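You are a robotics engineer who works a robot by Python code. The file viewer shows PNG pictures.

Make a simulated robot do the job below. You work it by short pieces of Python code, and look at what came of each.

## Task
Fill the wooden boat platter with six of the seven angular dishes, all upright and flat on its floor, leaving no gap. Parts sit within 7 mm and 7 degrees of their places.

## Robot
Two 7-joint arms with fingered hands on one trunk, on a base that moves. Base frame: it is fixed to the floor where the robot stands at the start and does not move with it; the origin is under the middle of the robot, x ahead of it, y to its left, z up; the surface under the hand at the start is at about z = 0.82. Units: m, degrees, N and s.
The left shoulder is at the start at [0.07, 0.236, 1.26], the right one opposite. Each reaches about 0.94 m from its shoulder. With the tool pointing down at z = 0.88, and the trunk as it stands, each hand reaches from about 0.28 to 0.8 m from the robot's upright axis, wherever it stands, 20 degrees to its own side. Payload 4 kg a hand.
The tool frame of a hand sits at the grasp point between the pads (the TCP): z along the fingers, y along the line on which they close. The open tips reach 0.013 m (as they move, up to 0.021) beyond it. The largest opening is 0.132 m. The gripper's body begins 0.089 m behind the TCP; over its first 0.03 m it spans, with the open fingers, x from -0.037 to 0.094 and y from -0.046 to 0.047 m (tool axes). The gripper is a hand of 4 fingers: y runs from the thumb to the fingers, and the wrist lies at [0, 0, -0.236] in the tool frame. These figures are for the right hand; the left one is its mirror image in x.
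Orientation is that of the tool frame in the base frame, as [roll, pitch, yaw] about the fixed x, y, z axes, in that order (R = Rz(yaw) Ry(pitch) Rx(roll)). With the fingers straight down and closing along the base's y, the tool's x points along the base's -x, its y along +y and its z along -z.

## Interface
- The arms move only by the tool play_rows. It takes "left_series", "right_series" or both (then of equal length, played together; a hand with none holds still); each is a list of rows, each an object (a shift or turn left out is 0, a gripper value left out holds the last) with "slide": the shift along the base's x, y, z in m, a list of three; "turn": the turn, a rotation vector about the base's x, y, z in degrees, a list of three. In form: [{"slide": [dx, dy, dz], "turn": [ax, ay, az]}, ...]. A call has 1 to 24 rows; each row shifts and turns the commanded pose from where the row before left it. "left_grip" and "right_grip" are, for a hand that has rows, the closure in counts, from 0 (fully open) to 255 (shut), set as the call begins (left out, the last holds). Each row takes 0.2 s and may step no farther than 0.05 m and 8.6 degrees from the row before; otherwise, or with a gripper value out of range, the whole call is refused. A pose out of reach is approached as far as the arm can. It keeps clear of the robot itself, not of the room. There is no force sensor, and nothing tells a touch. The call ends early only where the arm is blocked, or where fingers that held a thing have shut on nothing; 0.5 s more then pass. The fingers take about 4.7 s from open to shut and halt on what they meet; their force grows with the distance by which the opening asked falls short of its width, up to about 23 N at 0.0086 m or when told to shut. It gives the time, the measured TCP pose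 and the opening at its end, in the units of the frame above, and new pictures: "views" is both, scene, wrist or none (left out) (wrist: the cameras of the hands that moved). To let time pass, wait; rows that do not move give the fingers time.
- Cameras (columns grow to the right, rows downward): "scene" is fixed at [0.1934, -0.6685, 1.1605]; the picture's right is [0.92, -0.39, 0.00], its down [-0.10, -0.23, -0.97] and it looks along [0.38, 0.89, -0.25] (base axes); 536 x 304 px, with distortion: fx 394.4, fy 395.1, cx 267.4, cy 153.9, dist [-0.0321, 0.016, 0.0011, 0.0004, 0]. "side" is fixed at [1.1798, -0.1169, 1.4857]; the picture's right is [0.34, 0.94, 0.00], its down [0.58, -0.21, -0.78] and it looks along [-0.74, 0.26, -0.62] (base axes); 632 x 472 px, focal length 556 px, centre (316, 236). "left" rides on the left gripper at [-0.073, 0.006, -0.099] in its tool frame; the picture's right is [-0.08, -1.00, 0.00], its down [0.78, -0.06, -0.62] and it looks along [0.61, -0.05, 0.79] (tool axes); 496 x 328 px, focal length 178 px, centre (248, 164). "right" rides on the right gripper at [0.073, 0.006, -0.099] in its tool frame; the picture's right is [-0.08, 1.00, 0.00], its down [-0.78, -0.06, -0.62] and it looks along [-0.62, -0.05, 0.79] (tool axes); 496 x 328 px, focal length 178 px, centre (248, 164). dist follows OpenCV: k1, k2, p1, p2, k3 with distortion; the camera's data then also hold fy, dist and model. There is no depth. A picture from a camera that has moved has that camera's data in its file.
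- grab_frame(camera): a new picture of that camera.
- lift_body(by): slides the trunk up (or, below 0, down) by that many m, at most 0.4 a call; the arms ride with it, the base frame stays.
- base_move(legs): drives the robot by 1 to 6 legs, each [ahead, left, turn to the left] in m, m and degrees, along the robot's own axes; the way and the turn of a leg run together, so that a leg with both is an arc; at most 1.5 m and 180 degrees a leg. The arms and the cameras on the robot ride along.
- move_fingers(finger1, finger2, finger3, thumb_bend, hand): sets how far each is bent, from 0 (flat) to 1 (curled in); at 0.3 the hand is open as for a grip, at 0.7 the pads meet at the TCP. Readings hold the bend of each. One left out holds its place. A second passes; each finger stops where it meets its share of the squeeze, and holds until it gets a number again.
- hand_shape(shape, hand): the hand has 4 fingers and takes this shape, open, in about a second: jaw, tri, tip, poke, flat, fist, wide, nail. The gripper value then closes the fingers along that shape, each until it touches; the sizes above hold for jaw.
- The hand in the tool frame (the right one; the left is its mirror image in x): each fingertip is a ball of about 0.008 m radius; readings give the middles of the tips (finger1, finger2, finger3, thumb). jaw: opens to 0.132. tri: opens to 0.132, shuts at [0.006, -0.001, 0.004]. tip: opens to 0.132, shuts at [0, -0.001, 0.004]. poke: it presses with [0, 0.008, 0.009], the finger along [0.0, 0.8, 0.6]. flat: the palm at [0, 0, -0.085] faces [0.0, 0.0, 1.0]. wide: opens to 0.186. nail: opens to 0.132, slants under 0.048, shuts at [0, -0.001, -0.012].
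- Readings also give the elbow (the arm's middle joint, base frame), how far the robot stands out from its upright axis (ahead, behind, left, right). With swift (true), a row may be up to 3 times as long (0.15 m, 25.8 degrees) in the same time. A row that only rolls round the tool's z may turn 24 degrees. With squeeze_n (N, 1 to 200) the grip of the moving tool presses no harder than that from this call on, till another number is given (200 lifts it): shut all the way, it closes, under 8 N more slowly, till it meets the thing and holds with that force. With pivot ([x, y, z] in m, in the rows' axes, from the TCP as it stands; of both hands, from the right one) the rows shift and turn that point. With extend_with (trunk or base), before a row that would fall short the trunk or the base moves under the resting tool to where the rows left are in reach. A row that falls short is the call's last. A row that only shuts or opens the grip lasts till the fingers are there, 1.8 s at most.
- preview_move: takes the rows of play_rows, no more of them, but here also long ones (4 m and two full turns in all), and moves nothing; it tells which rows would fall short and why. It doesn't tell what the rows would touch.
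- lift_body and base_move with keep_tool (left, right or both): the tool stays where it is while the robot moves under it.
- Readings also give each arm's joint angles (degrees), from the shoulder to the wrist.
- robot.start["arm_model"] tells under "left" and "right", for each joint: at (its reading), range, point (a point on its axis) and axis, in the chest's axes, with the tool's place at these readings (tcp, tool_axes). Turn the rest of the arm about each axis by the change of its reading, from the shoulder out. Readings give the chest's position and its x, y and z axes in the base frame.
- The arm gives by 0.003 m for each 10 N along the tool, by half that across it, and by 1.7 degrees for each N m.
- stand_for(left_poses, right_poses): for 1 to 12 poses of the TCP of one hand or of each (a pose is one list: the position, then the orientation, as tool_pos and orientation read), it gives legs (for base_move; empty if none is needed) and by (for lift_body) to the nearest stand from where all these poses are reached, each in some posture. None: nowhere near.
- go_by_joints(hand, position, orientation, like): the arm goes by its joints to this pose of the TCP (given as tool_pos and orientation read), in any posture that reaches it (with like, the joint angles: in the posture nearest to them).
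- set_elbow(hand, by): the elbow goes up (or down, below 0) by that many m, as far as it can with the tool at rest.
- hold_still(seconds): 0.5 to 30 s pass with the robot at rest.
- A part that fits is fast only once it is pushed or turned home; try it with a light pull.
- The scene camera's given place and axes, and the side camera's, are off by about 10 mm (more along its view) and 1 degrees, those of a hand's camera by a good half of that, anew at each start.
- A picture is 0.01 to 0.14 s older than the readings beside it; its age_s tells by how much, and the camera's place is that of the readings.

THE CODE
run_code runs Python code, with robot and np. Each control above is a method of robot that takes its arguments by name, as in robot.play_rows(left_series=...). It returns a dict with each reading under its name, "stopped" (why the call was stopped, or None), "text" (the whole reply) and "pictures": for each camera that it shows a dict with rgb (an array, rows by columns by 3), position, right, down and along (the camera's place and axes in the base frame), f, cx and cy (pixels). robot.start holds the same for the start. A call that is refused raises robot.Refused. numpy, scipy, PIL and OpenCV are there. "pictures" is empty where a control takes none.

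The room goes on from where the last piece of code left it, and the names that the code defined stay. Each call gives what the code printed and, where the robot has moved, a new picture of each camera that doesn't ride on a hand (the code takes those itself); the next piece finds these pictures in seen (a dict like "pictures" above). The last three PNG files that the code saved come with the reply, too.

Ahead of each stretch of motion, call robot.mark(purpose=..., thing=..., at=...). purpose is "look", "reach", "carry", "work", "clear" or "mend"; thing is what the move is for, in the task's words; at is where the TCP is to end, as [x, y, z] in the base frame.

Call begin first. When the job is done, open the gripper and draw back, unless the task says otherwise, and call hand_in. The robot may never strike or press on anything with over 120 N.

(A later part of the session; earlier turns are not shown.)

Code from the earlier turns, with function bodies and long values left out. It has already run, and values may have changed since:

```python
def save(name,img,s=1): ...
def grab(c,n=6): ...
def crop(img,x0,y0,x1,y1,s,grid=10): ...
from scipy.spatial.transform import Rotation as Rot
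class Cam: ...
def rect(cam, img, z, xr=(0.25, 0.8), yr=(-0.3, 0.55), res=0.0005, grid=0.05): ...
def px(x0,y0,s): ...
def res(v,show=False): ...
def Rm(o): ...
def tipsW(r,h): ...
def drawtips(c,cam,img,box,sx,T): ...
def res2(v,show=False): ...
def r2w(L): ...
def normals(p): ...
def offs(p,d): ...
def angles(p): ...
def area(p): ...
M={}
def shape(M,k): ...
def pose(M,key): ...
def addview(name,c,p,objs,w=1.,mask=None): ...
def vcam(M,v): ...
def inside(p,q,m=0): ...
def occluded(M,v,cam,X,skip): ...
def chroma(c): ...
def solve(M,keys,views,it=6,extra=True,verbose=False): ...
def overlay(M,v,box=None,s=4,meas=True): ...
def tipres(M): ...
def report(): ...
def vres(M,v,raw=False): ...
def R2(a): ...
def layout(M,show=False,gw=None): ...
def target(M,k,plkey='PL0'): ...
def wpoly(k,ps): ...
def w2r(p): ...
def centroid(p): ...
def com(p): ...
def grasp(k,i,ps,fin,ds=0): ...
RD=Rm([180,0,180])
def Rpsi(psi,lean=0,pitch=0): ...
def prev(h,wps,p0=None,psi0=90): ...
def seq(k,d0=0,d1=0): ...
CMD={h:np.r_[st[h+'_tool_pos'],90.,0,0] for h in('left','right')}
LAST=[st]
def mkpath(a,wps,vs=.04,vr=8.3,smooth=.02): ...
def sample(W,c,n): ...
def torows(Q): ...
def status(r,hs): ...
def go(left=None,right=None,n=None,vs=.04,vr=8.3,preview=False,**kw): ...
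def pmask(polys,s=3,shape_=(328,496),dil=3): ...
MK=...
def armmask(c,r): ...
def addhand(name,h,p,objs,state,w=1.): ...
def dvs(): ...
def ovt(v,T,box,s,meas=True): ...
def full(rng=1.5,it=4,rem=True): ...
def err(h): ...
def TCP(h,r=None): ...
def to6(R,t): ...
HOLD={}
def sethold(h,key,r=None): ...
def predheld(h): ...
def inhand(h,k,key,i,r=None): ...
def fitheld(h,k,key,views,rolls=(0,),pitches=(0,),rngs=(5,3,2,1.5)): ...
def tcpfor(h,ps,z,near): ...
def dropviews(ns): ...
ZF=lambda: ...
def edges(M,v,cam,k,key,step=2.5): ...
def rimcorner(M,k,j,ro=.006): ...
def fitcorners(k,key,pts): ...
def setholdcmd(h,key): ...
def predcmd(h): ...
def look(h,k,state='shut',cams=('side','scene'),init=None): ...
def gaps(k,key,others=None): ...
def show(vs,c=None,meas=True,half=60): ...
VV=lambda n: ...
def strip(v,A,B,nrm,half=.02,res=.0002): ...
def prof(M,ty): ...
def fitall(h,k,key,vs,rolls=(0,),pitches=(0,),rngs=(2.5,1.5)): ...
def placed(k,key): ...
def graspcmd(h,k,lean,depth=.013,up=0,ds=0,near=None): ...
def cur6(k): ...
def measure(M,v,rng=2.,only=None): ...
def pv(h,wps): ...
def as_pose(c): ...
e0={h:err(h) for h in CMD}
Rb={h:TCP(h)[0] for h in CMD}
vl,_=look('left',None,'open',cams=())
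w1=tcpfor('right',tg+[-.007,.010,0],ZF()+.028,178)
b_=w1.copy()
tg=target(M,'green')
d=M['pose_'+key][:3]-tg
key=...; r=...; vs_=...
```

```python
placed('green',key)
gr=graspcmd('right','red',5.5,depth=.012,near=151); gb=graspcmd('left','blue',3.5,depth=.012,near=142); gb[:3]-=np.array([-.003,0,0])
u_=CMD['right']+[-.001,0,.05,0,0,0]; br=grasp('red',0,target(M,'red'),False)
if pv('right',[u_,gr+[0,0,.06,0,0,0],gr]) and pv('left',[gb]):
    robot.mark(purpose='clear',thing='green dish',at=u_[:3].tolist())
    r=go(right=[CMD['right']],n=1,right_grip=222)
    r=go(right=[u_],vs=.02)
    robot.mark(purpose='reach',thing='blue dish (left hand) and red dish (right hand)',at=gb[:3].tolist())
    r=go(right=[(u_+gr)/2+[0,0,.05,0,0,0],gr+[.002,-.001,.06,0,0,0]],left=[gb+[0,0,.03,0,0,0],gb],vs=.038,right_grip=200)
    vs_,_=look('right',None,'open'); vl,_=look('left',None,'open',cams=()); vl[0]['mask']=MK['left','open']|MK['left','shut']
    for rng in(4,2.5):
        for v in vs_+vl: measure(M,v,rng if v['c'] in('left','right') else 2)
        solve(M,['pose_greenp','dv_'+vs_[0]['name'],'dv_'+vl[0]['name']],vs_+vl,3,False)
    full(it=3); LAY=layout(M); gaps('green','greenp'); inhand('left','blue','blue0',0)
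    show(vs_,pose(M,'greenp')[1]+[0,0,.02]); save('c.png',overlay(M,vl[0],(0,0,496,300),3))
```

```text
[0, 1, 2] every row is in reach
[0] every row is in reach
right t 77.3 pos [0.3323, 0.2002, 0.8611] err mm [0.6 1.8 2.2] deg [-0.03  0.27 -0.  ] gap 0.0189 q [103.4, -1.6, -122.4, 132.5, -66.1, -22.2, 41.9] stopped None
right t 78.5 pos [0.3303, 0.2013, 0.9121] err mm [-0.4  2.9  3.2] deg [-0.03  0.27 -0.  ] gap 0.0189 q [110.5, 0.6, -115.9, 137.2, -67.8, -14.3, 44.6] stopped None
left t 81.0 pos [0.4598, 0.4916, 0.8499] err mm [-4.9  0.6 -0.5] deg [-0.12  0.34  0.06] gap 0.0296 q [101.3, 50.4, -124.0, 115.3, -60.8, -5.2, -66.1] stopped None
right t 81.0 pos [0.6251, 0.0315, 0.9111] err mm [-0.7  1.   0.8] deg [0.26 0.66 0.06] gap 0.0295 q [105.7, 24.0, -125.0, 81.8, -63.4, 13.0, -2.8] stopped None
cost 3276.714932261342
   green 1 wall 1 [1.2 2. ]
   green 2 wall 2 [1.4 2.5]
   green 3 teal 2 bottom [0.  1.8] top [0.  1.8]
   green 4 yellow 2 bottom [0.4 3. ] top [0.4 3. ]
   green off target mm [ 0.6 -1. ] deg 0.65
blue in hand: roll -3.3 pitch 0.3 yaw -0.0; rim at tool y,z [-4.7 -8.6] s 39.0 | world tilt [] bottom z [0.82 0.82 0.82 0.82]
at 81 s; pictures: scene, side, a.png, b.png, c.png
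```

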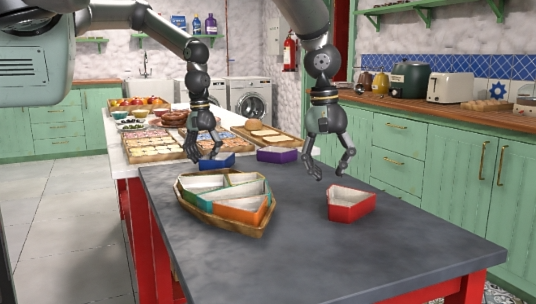

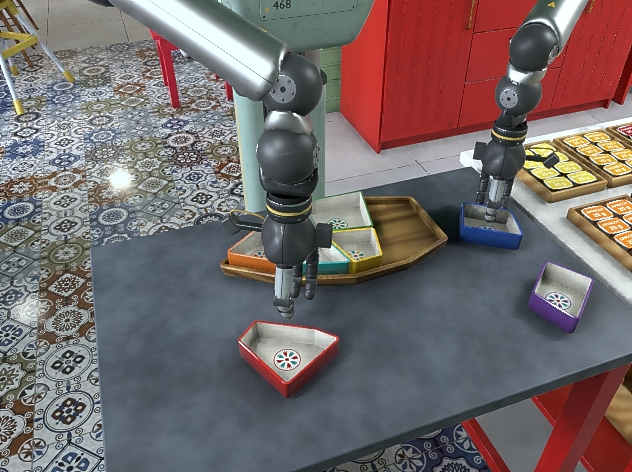

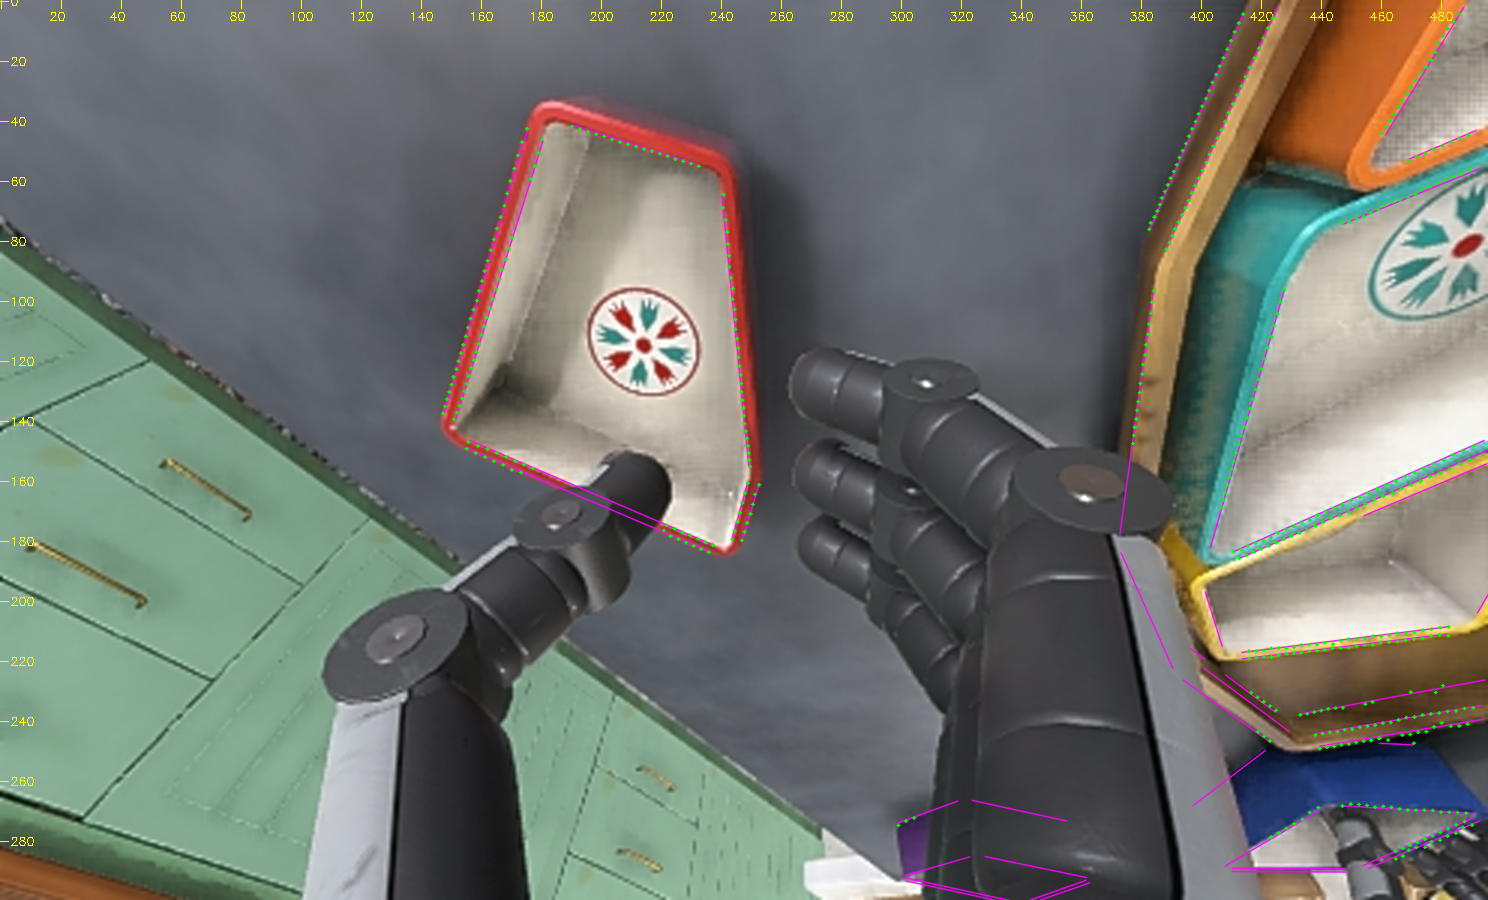

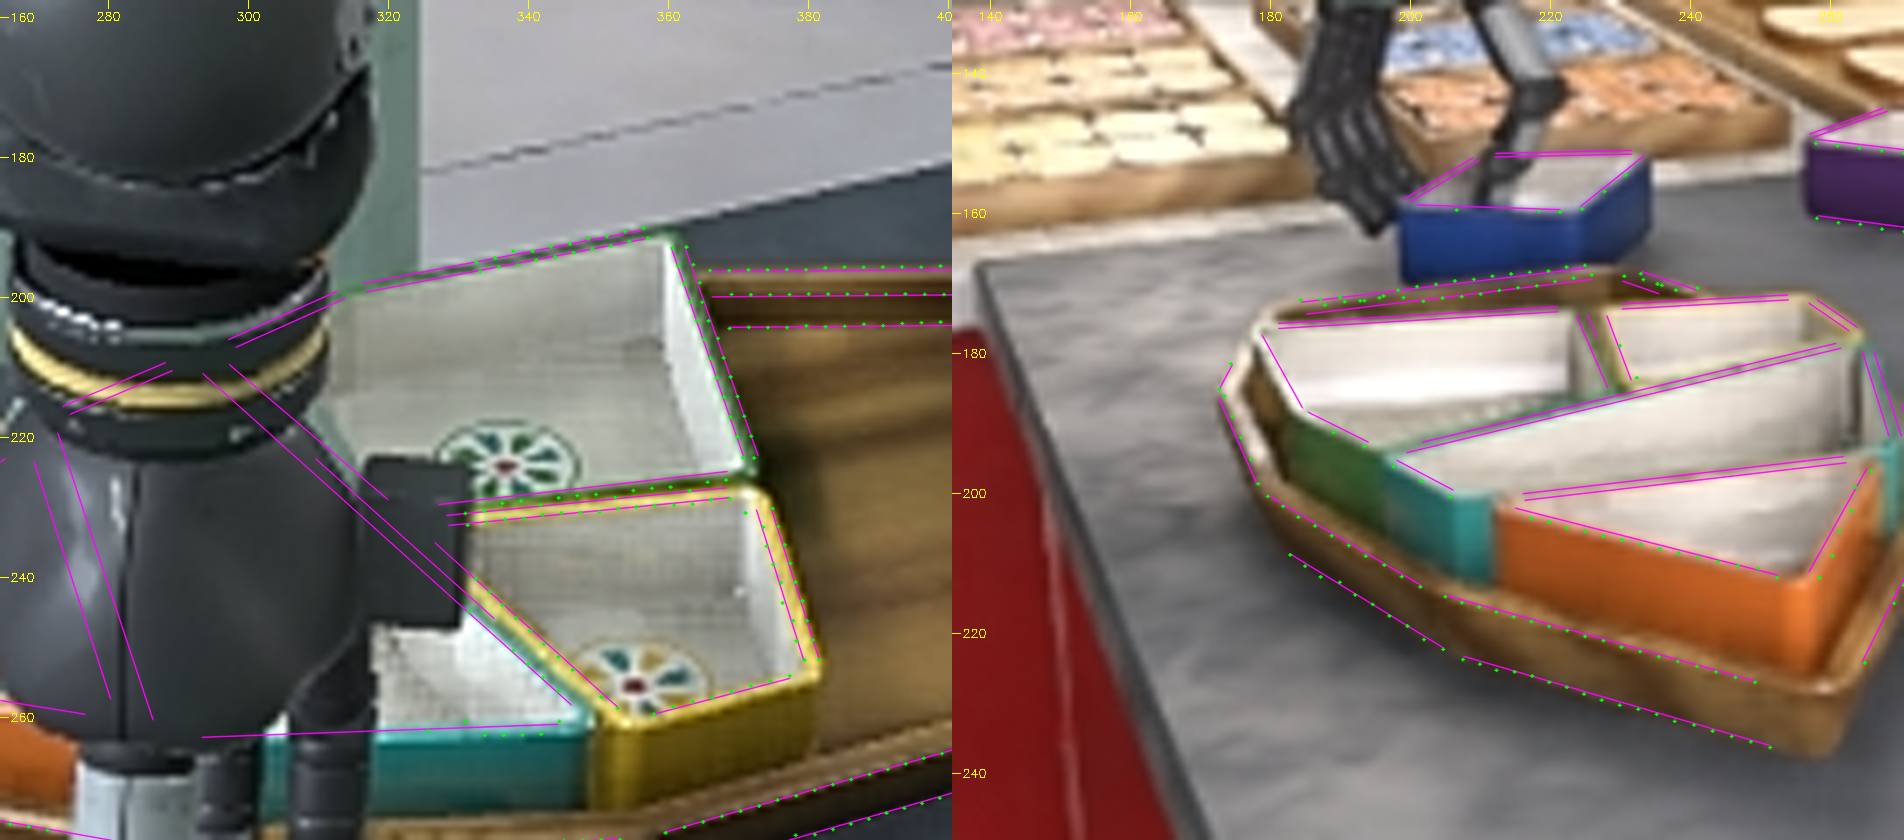

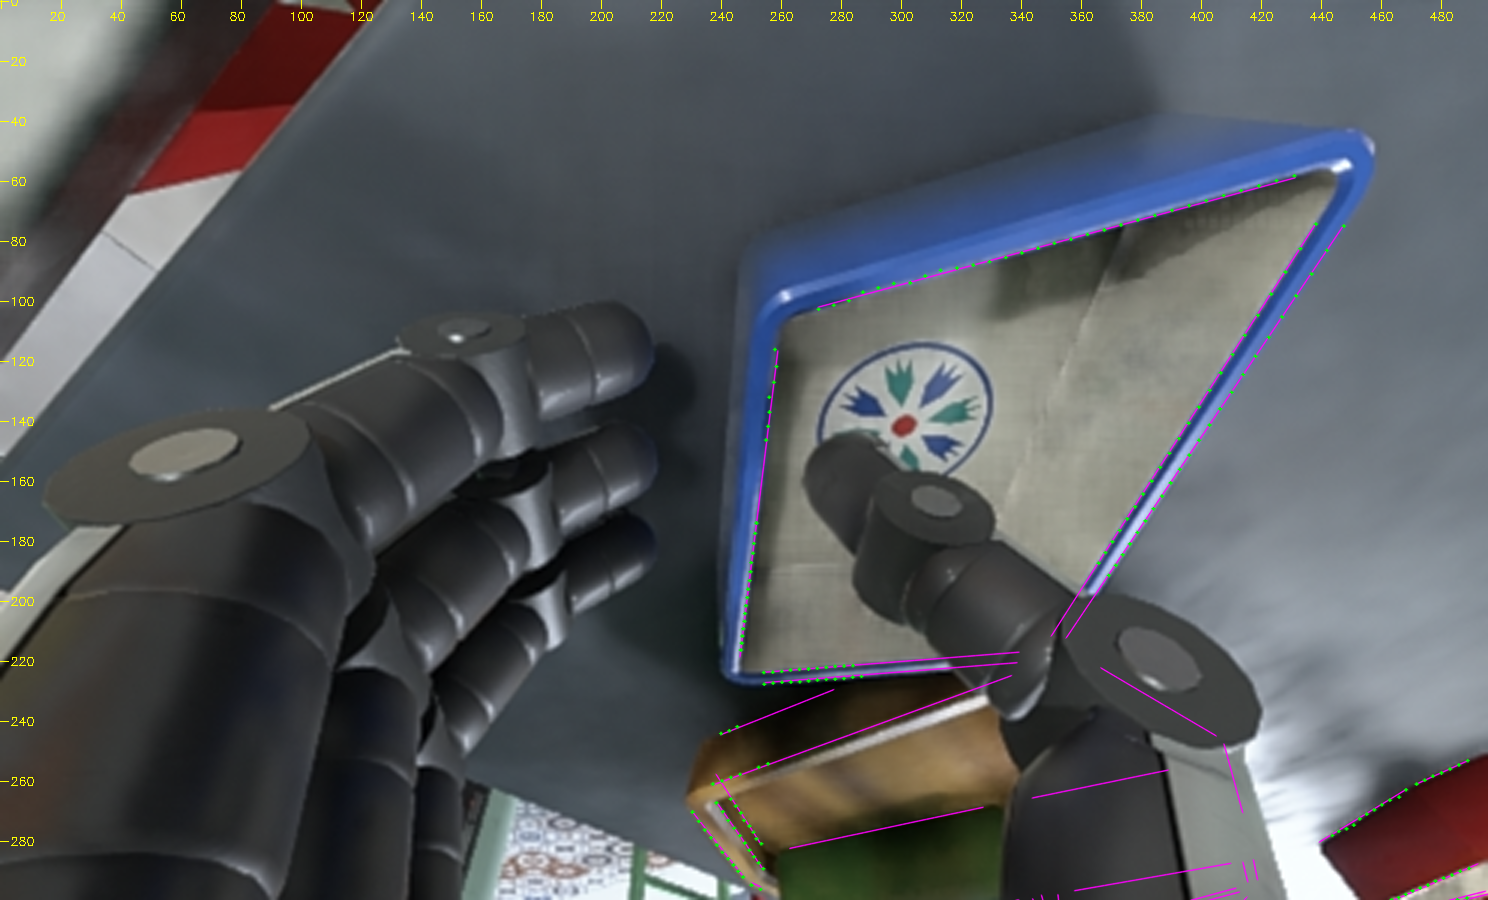

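```python
r=go(left=[CMD['left']],n=1,left_grip=255); print(r['left_fingertips'])
setholdcmd('left','blue0'); HOLD['left'][1][1]+=.001; tg=target(M,'blue')
w1=tcpfor('left',tg+[.005,.009,0],ZF()+.027,161); print(w1); c_=CMD['left'].copy()
a_=c_+[0,0,.04,0,0,0]; b_=c_+(w1-c_)*.2; b_[2]=.908; d_=c_+(w1-c_)*.9; d_[2]=.902
if pv('left',[a_,b_,d_,w1,w1-[.005,.009,.027,0,0,0]]):
    robot.mark(purpose='carry',thing='blue dish',at=tcpfor('left',tg,ZF(),161)[:3].tolist())
    r=go(left=[a_,b_,d_,w1],vs=.02); print(r['left_fingertips'])
    vs_,key=look('left','blue'); fitall('left','blue',key,vs_,rolls=(-3,0,2),pitches=(-2,0,2),rngs=(6,4,2.5,1.5))
    full(it=3); LAY=layout(M,True); inhand('left','blue',key,0); gaps('blue',key); gaps('green','greenp')
    show(vs_,pose(M,key)[1]+[0,0,.02])
```

```text
left t 83.1 pos [0.4608, 0.4916, 0.8491] err mm [-3.9  0.6 -1.3] deg [-0.27  0.46  0.06] gap 0.0016 q [101.2, 50.3, -124.0, 115.2, -60.8, -5.1, -66.1] stopped None
[[-0.0224, 0.0054, 0.005], [0.0004, 0.0049, 0.0051], [0.0232, 0.0062, 0.0035], [0.0011, -0.0107, 0.0034]]
[3.62932895e-01 3.35215618e-01 8.87403809e-01 1.60788732e+02
 3.50000000e+00 1.27222187e-14]
[0, 1, 2, 3, 4] every row is in reach
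left t 86.4 pos [0.3574, 0.3351, 0.8874] err mm [-5.5 -0.1 -0. ] deg [-0.38  0.13  0.11] gap 0.0015 q [100.5, 27.3, -114.7, 133.2, -68.3, -10.0, -6.5] stopped None
[[-0.0225, 0.0041, 0.005], [0.0004, 0.0049, 0.0051], [0.0232, 0.0062, 0.0035], [0.0011, -0.0107, 0.0034]]
score 132.60334693465725
blue in hand: roll -3.5 pitch 0.8 yaw 2.1; rim at tool y,z [-4.9 -8. ] s 39.0 | world tilt [ 0.4 -0.1] bottom z [0.8571 0.8565 0.8565 0.8573]
   blue 3 wall 8 [-4.7 -8.7]
   blue 0 wall 0 [4.8 1.5]
   blue 1 green 0 bottom [13.8 10. ] top [13.5  9.8]
   blue off target mm [5.1 8.5] deg -2.05
cost 3427.8283395976637
orange 1 wall 3 [1.8 1. ]
orange 2 wall 4 [0.7 2.1]
teal 0 wall 4 [1.6 0.3]
teal 1 wall 5 [1.3 1.4]
teal 3 wall 2 [1.1 1.6]
green 1 wall 1 [1.7 1.2]
green 2 wall 2 [1.2 1.7]
yellow 0 wall 6 [1.6 1.4]
red 4 wall 6 [1.  1.4]
red 0 wall 7 [1.3 1.7]
red 1 wall 8 [1.7 1.6]
blue 3 wall 8 [1.7 0.8]
blue 0 wall 0 [1.4 1.5]
orange 0 teal 4 [1.7 1.3]
green 3 teal 2 [1.3 1.5]
yellow 3 teal 2 [1.6 1.7]
green 4 yellow 2 [1.5 1.8]
yellow 1 red 3 [1.5 1.8]
blue 1 green 0 [1.4 1.4]
blue 2 red 2 [1.3 1.7]
red 3 green 0 [1.5 1.6]
gaps [1.40889855 1.53216976]
blue in hand: roll -3.5 pitch 0.8 yaw 2.1; rim at tool y,z [-5. -8.] s 38.9 | world tilt [ 0.4 -0.1] bottom z [0.8572 0.8565 0.8566 0.8573]
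   blue 3 wall 8 [-4.7 -8.5]
   blue 0 wall 0 [4.8 1.6]
   blue 1 green 0 bottom [14.1 10.4] top [13.9 10.1]
   blue off target mm [5.2 8.5] deg -2.04
   green 1 wall 1 [1.5 2.1]
   green 2 wall 2 [1.5 2.6]
   green 3 teal 2 bottom [-0.   1.6] top [-0.   1.6]
   green 4 yellow 2 bottom [0.5 3. ] top [0.5 3. ]
   green off target mm [ 0.6 -1.2] deg 0.6
at 86 s; pictures: scene, side, a.png, b.png
```

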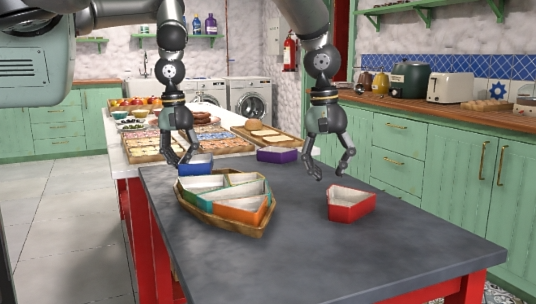

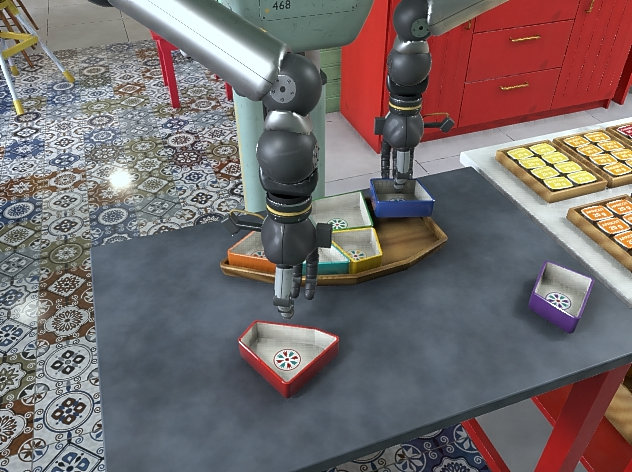

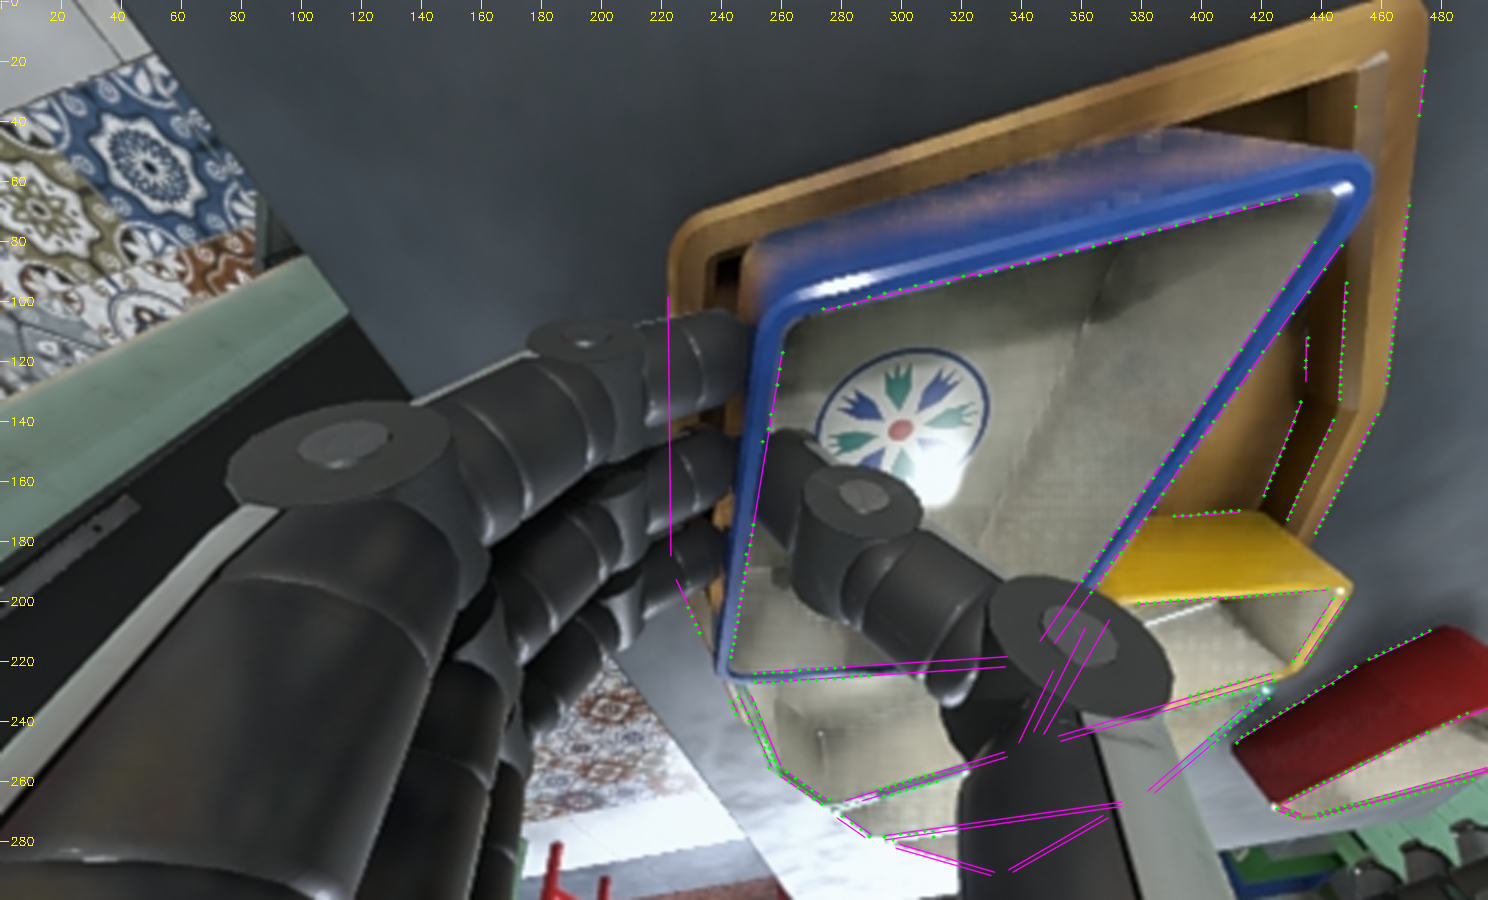

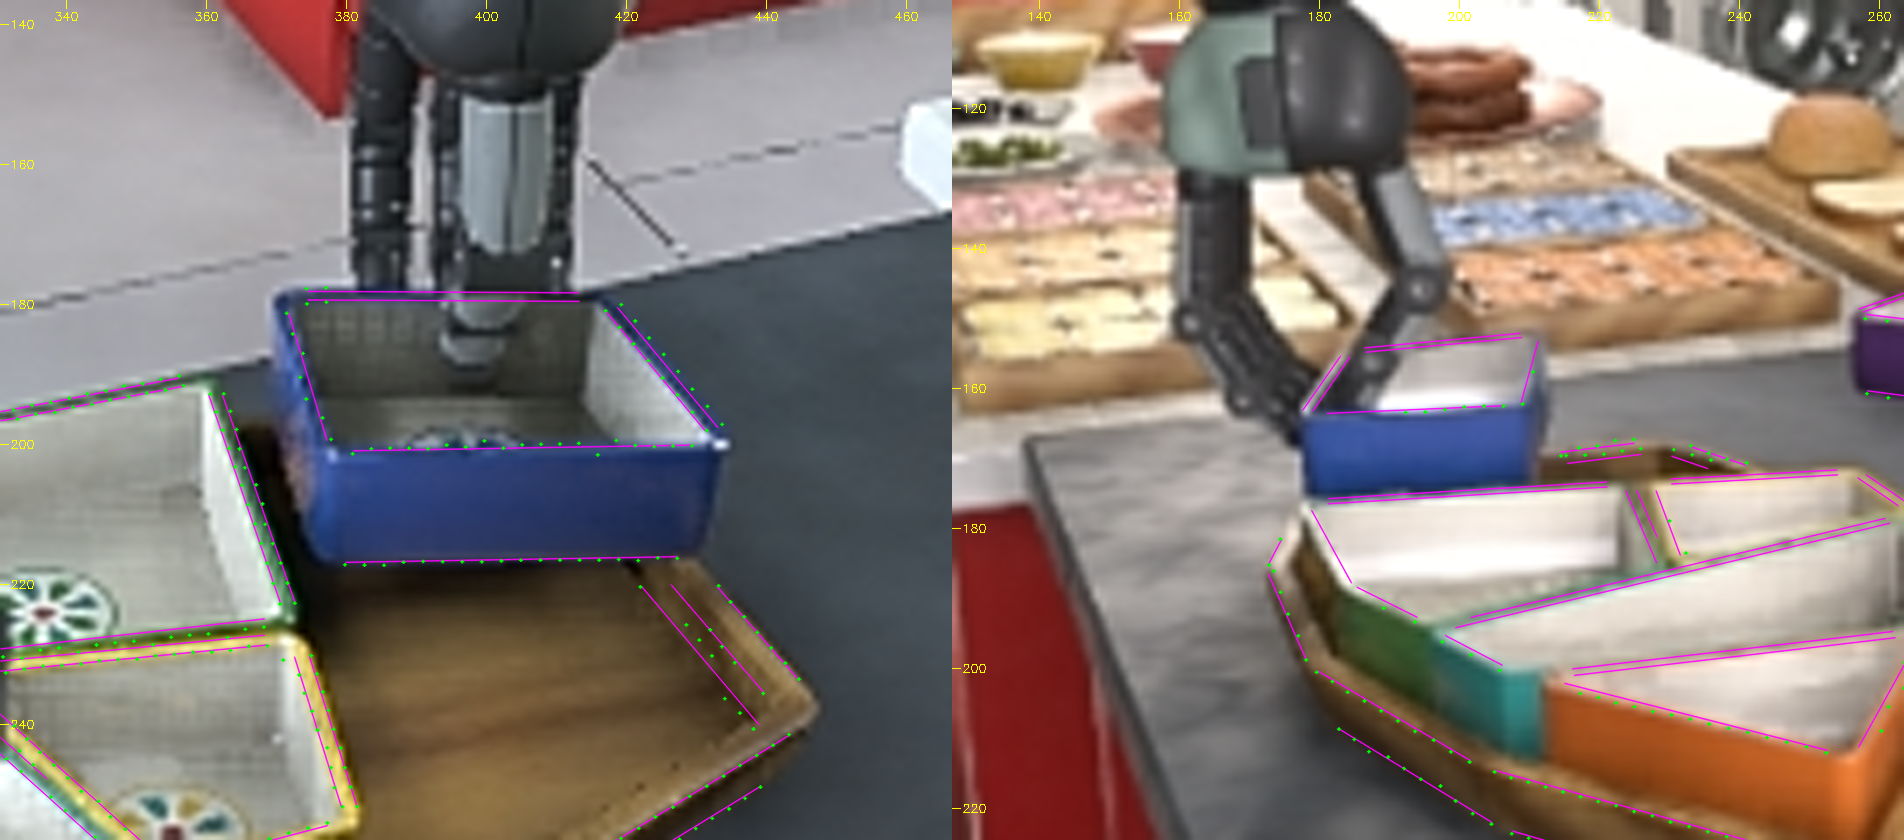

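```python
setholdcmd('left',key); tg=target(M,'blue')
r=go(left=[tcpfor('left',tg+[.003,-.001,0],ZF()+.018,161)],vs=.006,vr=2.5)
vs_,key=look('left','blue'); fitall('left','blue',key,vs_,rngs=(4,2.5,1.5))
d=M['pose_'+key][:3]-tg
if abs(d[0]-.003)<.003 and abs(d[1]+.001)<.003:
    setholdcmd('left',key)
    r=go(left=[tcpfor('left',tg+[.003,-.001,0],ZF()+.013,161),tcpfor('left',tg+[.002,-.001,0],ZF()+.003,161),tcpfor('left',tg+[-.001,-.0005,0],ZF()+.0018,161),tcpfor('left',tg+[-.001,-.0005,0],ZF(),161)],vs=.005,vr=2.5)
    vs_,key=look('left','blue'); fitall('left','blue',key,vs_,rngs=(4,2.5,1.5))
show(vs_,pose(M,key)[1]+[0,0,.02])
```

```text
left t 87.7 pos [0.3567, 0.325, 0.8775] err mm [-3.6  0.3 -1. ] deg [-0.57  0.28  0.37] gap 0.0015 q [98.8, 25.4, -114.6, 132.0, -67.9, -11.2, -3.6] stopped None
score 120.55526116455164
blue in hand: roll -3.3 pitch 0.6 yaw 2.1; rim at tool y,z [-3.6 -9.1] s 37.6 | world tilt [-0.4  0.1] bottom z [0.8477 0.8484 0.8485 0.8476]
   blue 3 wall 8 [2.6 2.2]
   blue 0 wall 0 [4.6 5.2]
   blue 1 green 0 bottom [2.3 1.9] top [2.6 2.2]
   blue off target mm [ 3.2 -1.2] deg 0.3
left t 89.9 pos [0.3528, 0.3273, 0.86] err mm [-3.4  2.  -0.5] deg [-0.4  -0.05 -0.03] gap 0.0015 q [97.1, 24.3, -117.0, 131.5, -66.8, -14.4, -4.2] stopped None
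score 115.7444242812422
blue in hand: roll -3.1 pitch -0.4 yaw 1.9; rim at tool y,z [-3.6 -8.4] s 37.2 | world tilt [-0.8 -0.3] bottom z [0.8294 0.8305 0.8312 0.8298]
   blue 3 wall 8 [2.1 0.8]
   blue 0 wall 0 [0.8 0.5]
   blue 1 green 0 bottom [3.  1.8] top [3.5 2.3]
   blue off target mm [-0.8 -0.1] deg -0.31
at 90 s; pictures: scene, side, a.png, b.png
```

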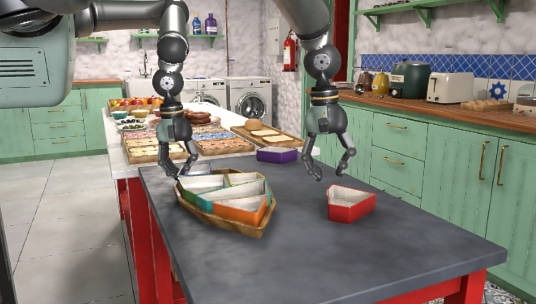

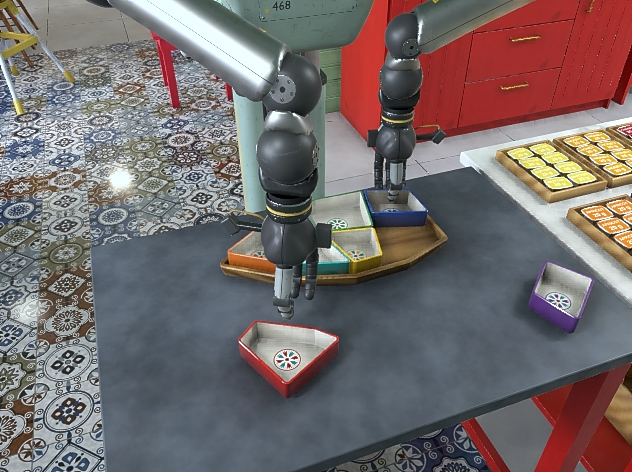

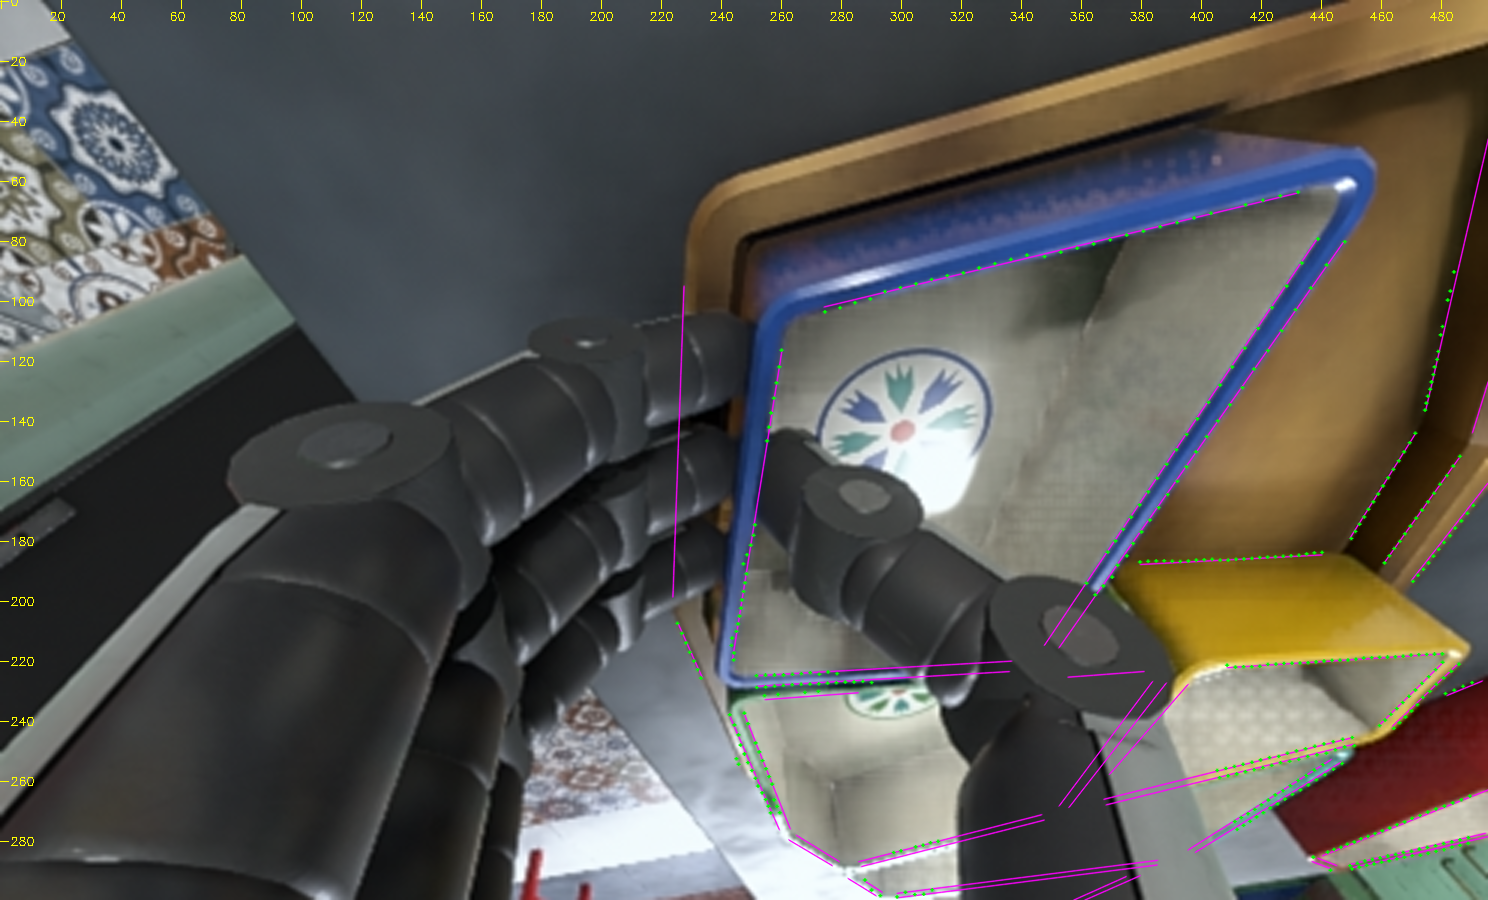

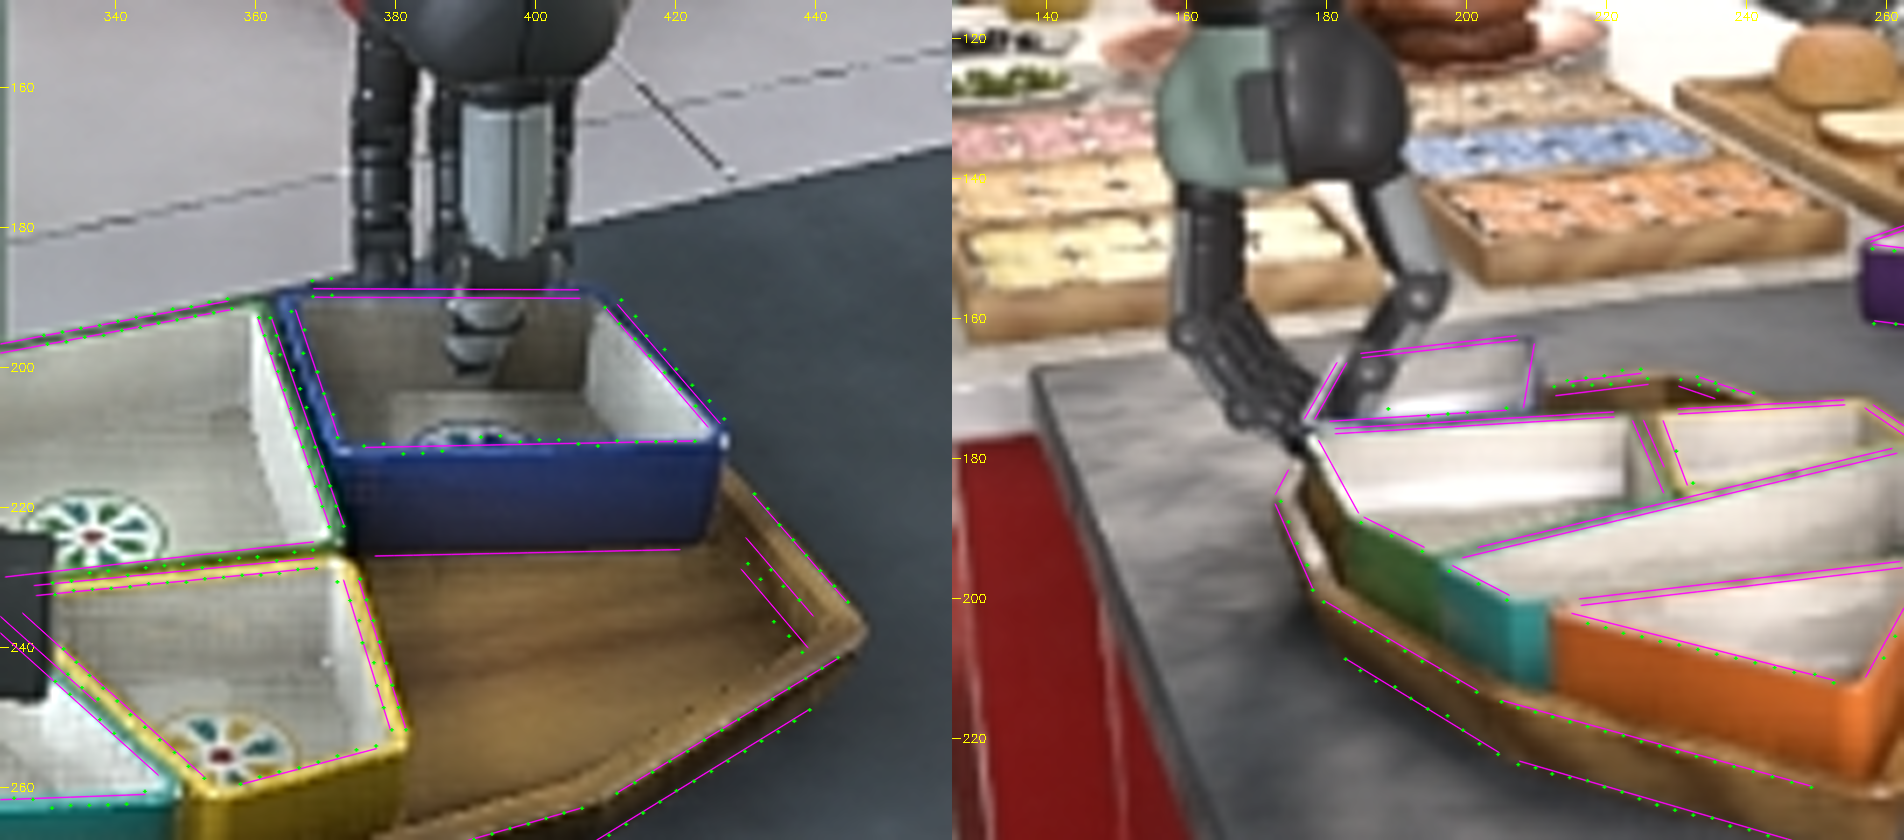

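```python
placed('blue',key)
gr=graspcmd('right','red',5.5,depth=.012,near=151); gr[:3]-=np.array([-.002,.001,.0003])
u_=CMD['left']+[0,0,.05,0,0,0]; home=np.array([.40,.58,1.0,150,0,0])
if pv('left',[u_,home]):
    robot.mark(purpose='clear',thing='blue dish',at=home[:3].tolist())
    r=go(left=[CMD['left']],n=1,left_grip=220)
    r=go(left=[u_],vs=.02)
    robot.mark(purpose='reach',thing='red dish',at=gr[:3].tolist())
    r=go(left=[u_+(home-u_)*.3+[0,0,.02,0,0,0],home],right=[gr+[0,0,.03,0,0,0],gr],vs=.035,left_grip=0)
    vs_,_=look('right',None,'open'); vl,_=look('left',None,'open',cams=()); vl[0]['mask']=None
    for rng in(4,2.5):
        for v in vs_+vl: measure(M,v,rng if v['c'] in('left','right') else 2)
        solve(M,['pose_bluep','dv_'+vs_[0]['name'],'dv_'+vl[0]['name']],vs_+vl,3,False)
    full(it=3); LAY=layout(M); gaps('blue','bluep'); inhand('right','red','red0',0)
    M['pose_redT']=np.r_[target(M,'red'),ZF(),0,0]; gaps('red','redT'); M.pop('pose_redT')
    show(vs_,pose(M,'bluep')[1]+[0,0,.02]); save('c.png',overlay(M,vl[0],(0,0,496,300),3))
    setholdcmd('right','red0'); tg=target(M,'red'); w1=tcpfor('right',tg+[.007,.006,0],ZF()+.028,20); print(w1); c_=CMD['right'].copy()
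    pv('right',[c_+[0,0,.075,0,0,0],w1+[0,0,.035,0,0,0],w1,w1-[.007,.006,.028,0,0,0]])
```

```text
[0, 1] every row is in reach
left t 91.6 pos [0.3527, 0.3277, 0.8603] err mm [-3.5  2.4 -0.2] deg [-0.25  0.43 -0.13] gap 0.0182 q [97.2, 24.2, -116.8, 131.1, -66.9, -13.6, -4.5] stopped None
left t 92.8 pos [0.3518, 0.3268, 0.9108] err mm [-4.4  1.5  0.3] deg [-0.25  0.43 -0.03] gap 0.018 q [103.1, 25.8, -111.8, 135.3, -70.1, -6.2, -0.8] stopped None
left t 95.1 pos [0.3963, 0.5822, 0.9984] err mm [-3.7  2.2 -1.6] deg [-0.17  0.1   0.1 ] gap 0.132 q [128.1, 70.0, -123.9, 129.1, -84.0, 11.0, -64.0] stopped None
right t 95.1 pos [0.626, 0.0323, 0.8512] err mm [-0.1  1.7  1.4] deg [0.21 0.57 0.11] gap 0.0295 q [99.1, 22.4, -126.4, 77.9, -58.9, 9.7, -3.7] stopped None
cost 3932.1733481279234
   blue 3 wall 8 [0.6 0.1]
   blue 0 wall 0 [-0.2  0.3]
   blue 1 green 0 bottom [3.3 3.2] top [3.3 3.2]
   blue off target mm [-1.2  0.8] deg 0.27
red in hand: roll -4.9 pitch 0.1 yaw 0.1; rim at tool y,z [-1.6 -7.4] s 33.8 | world tilt [] bottom z [0.82 0.82 0.82 0.82 0.82]
   red 4 wall 6 [1.1 1.5]
   red 0 wall 7 [1.2 1.6]
   red 1 wall 8 [1.7 1.7]
   red 3 yellow 1 bottom [3.2 3.9] top [3.2 3.9]
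   red 2 blue 2 bottom [3.5 2.5] top [3.5 2.5]
   red 3 green 0 bottom [2.6 2.4] top [2.6 2.4]
   red off target mm [0. 0.] deg 0.0
[ 0.52340953  0.31093789  0.88781476 19.98835172  5.5         0.        ]
[0, 1, 1, 2, 3] every row is in reach
at 95 s; pictures: scene, side, a.png, b.png, c.png
```

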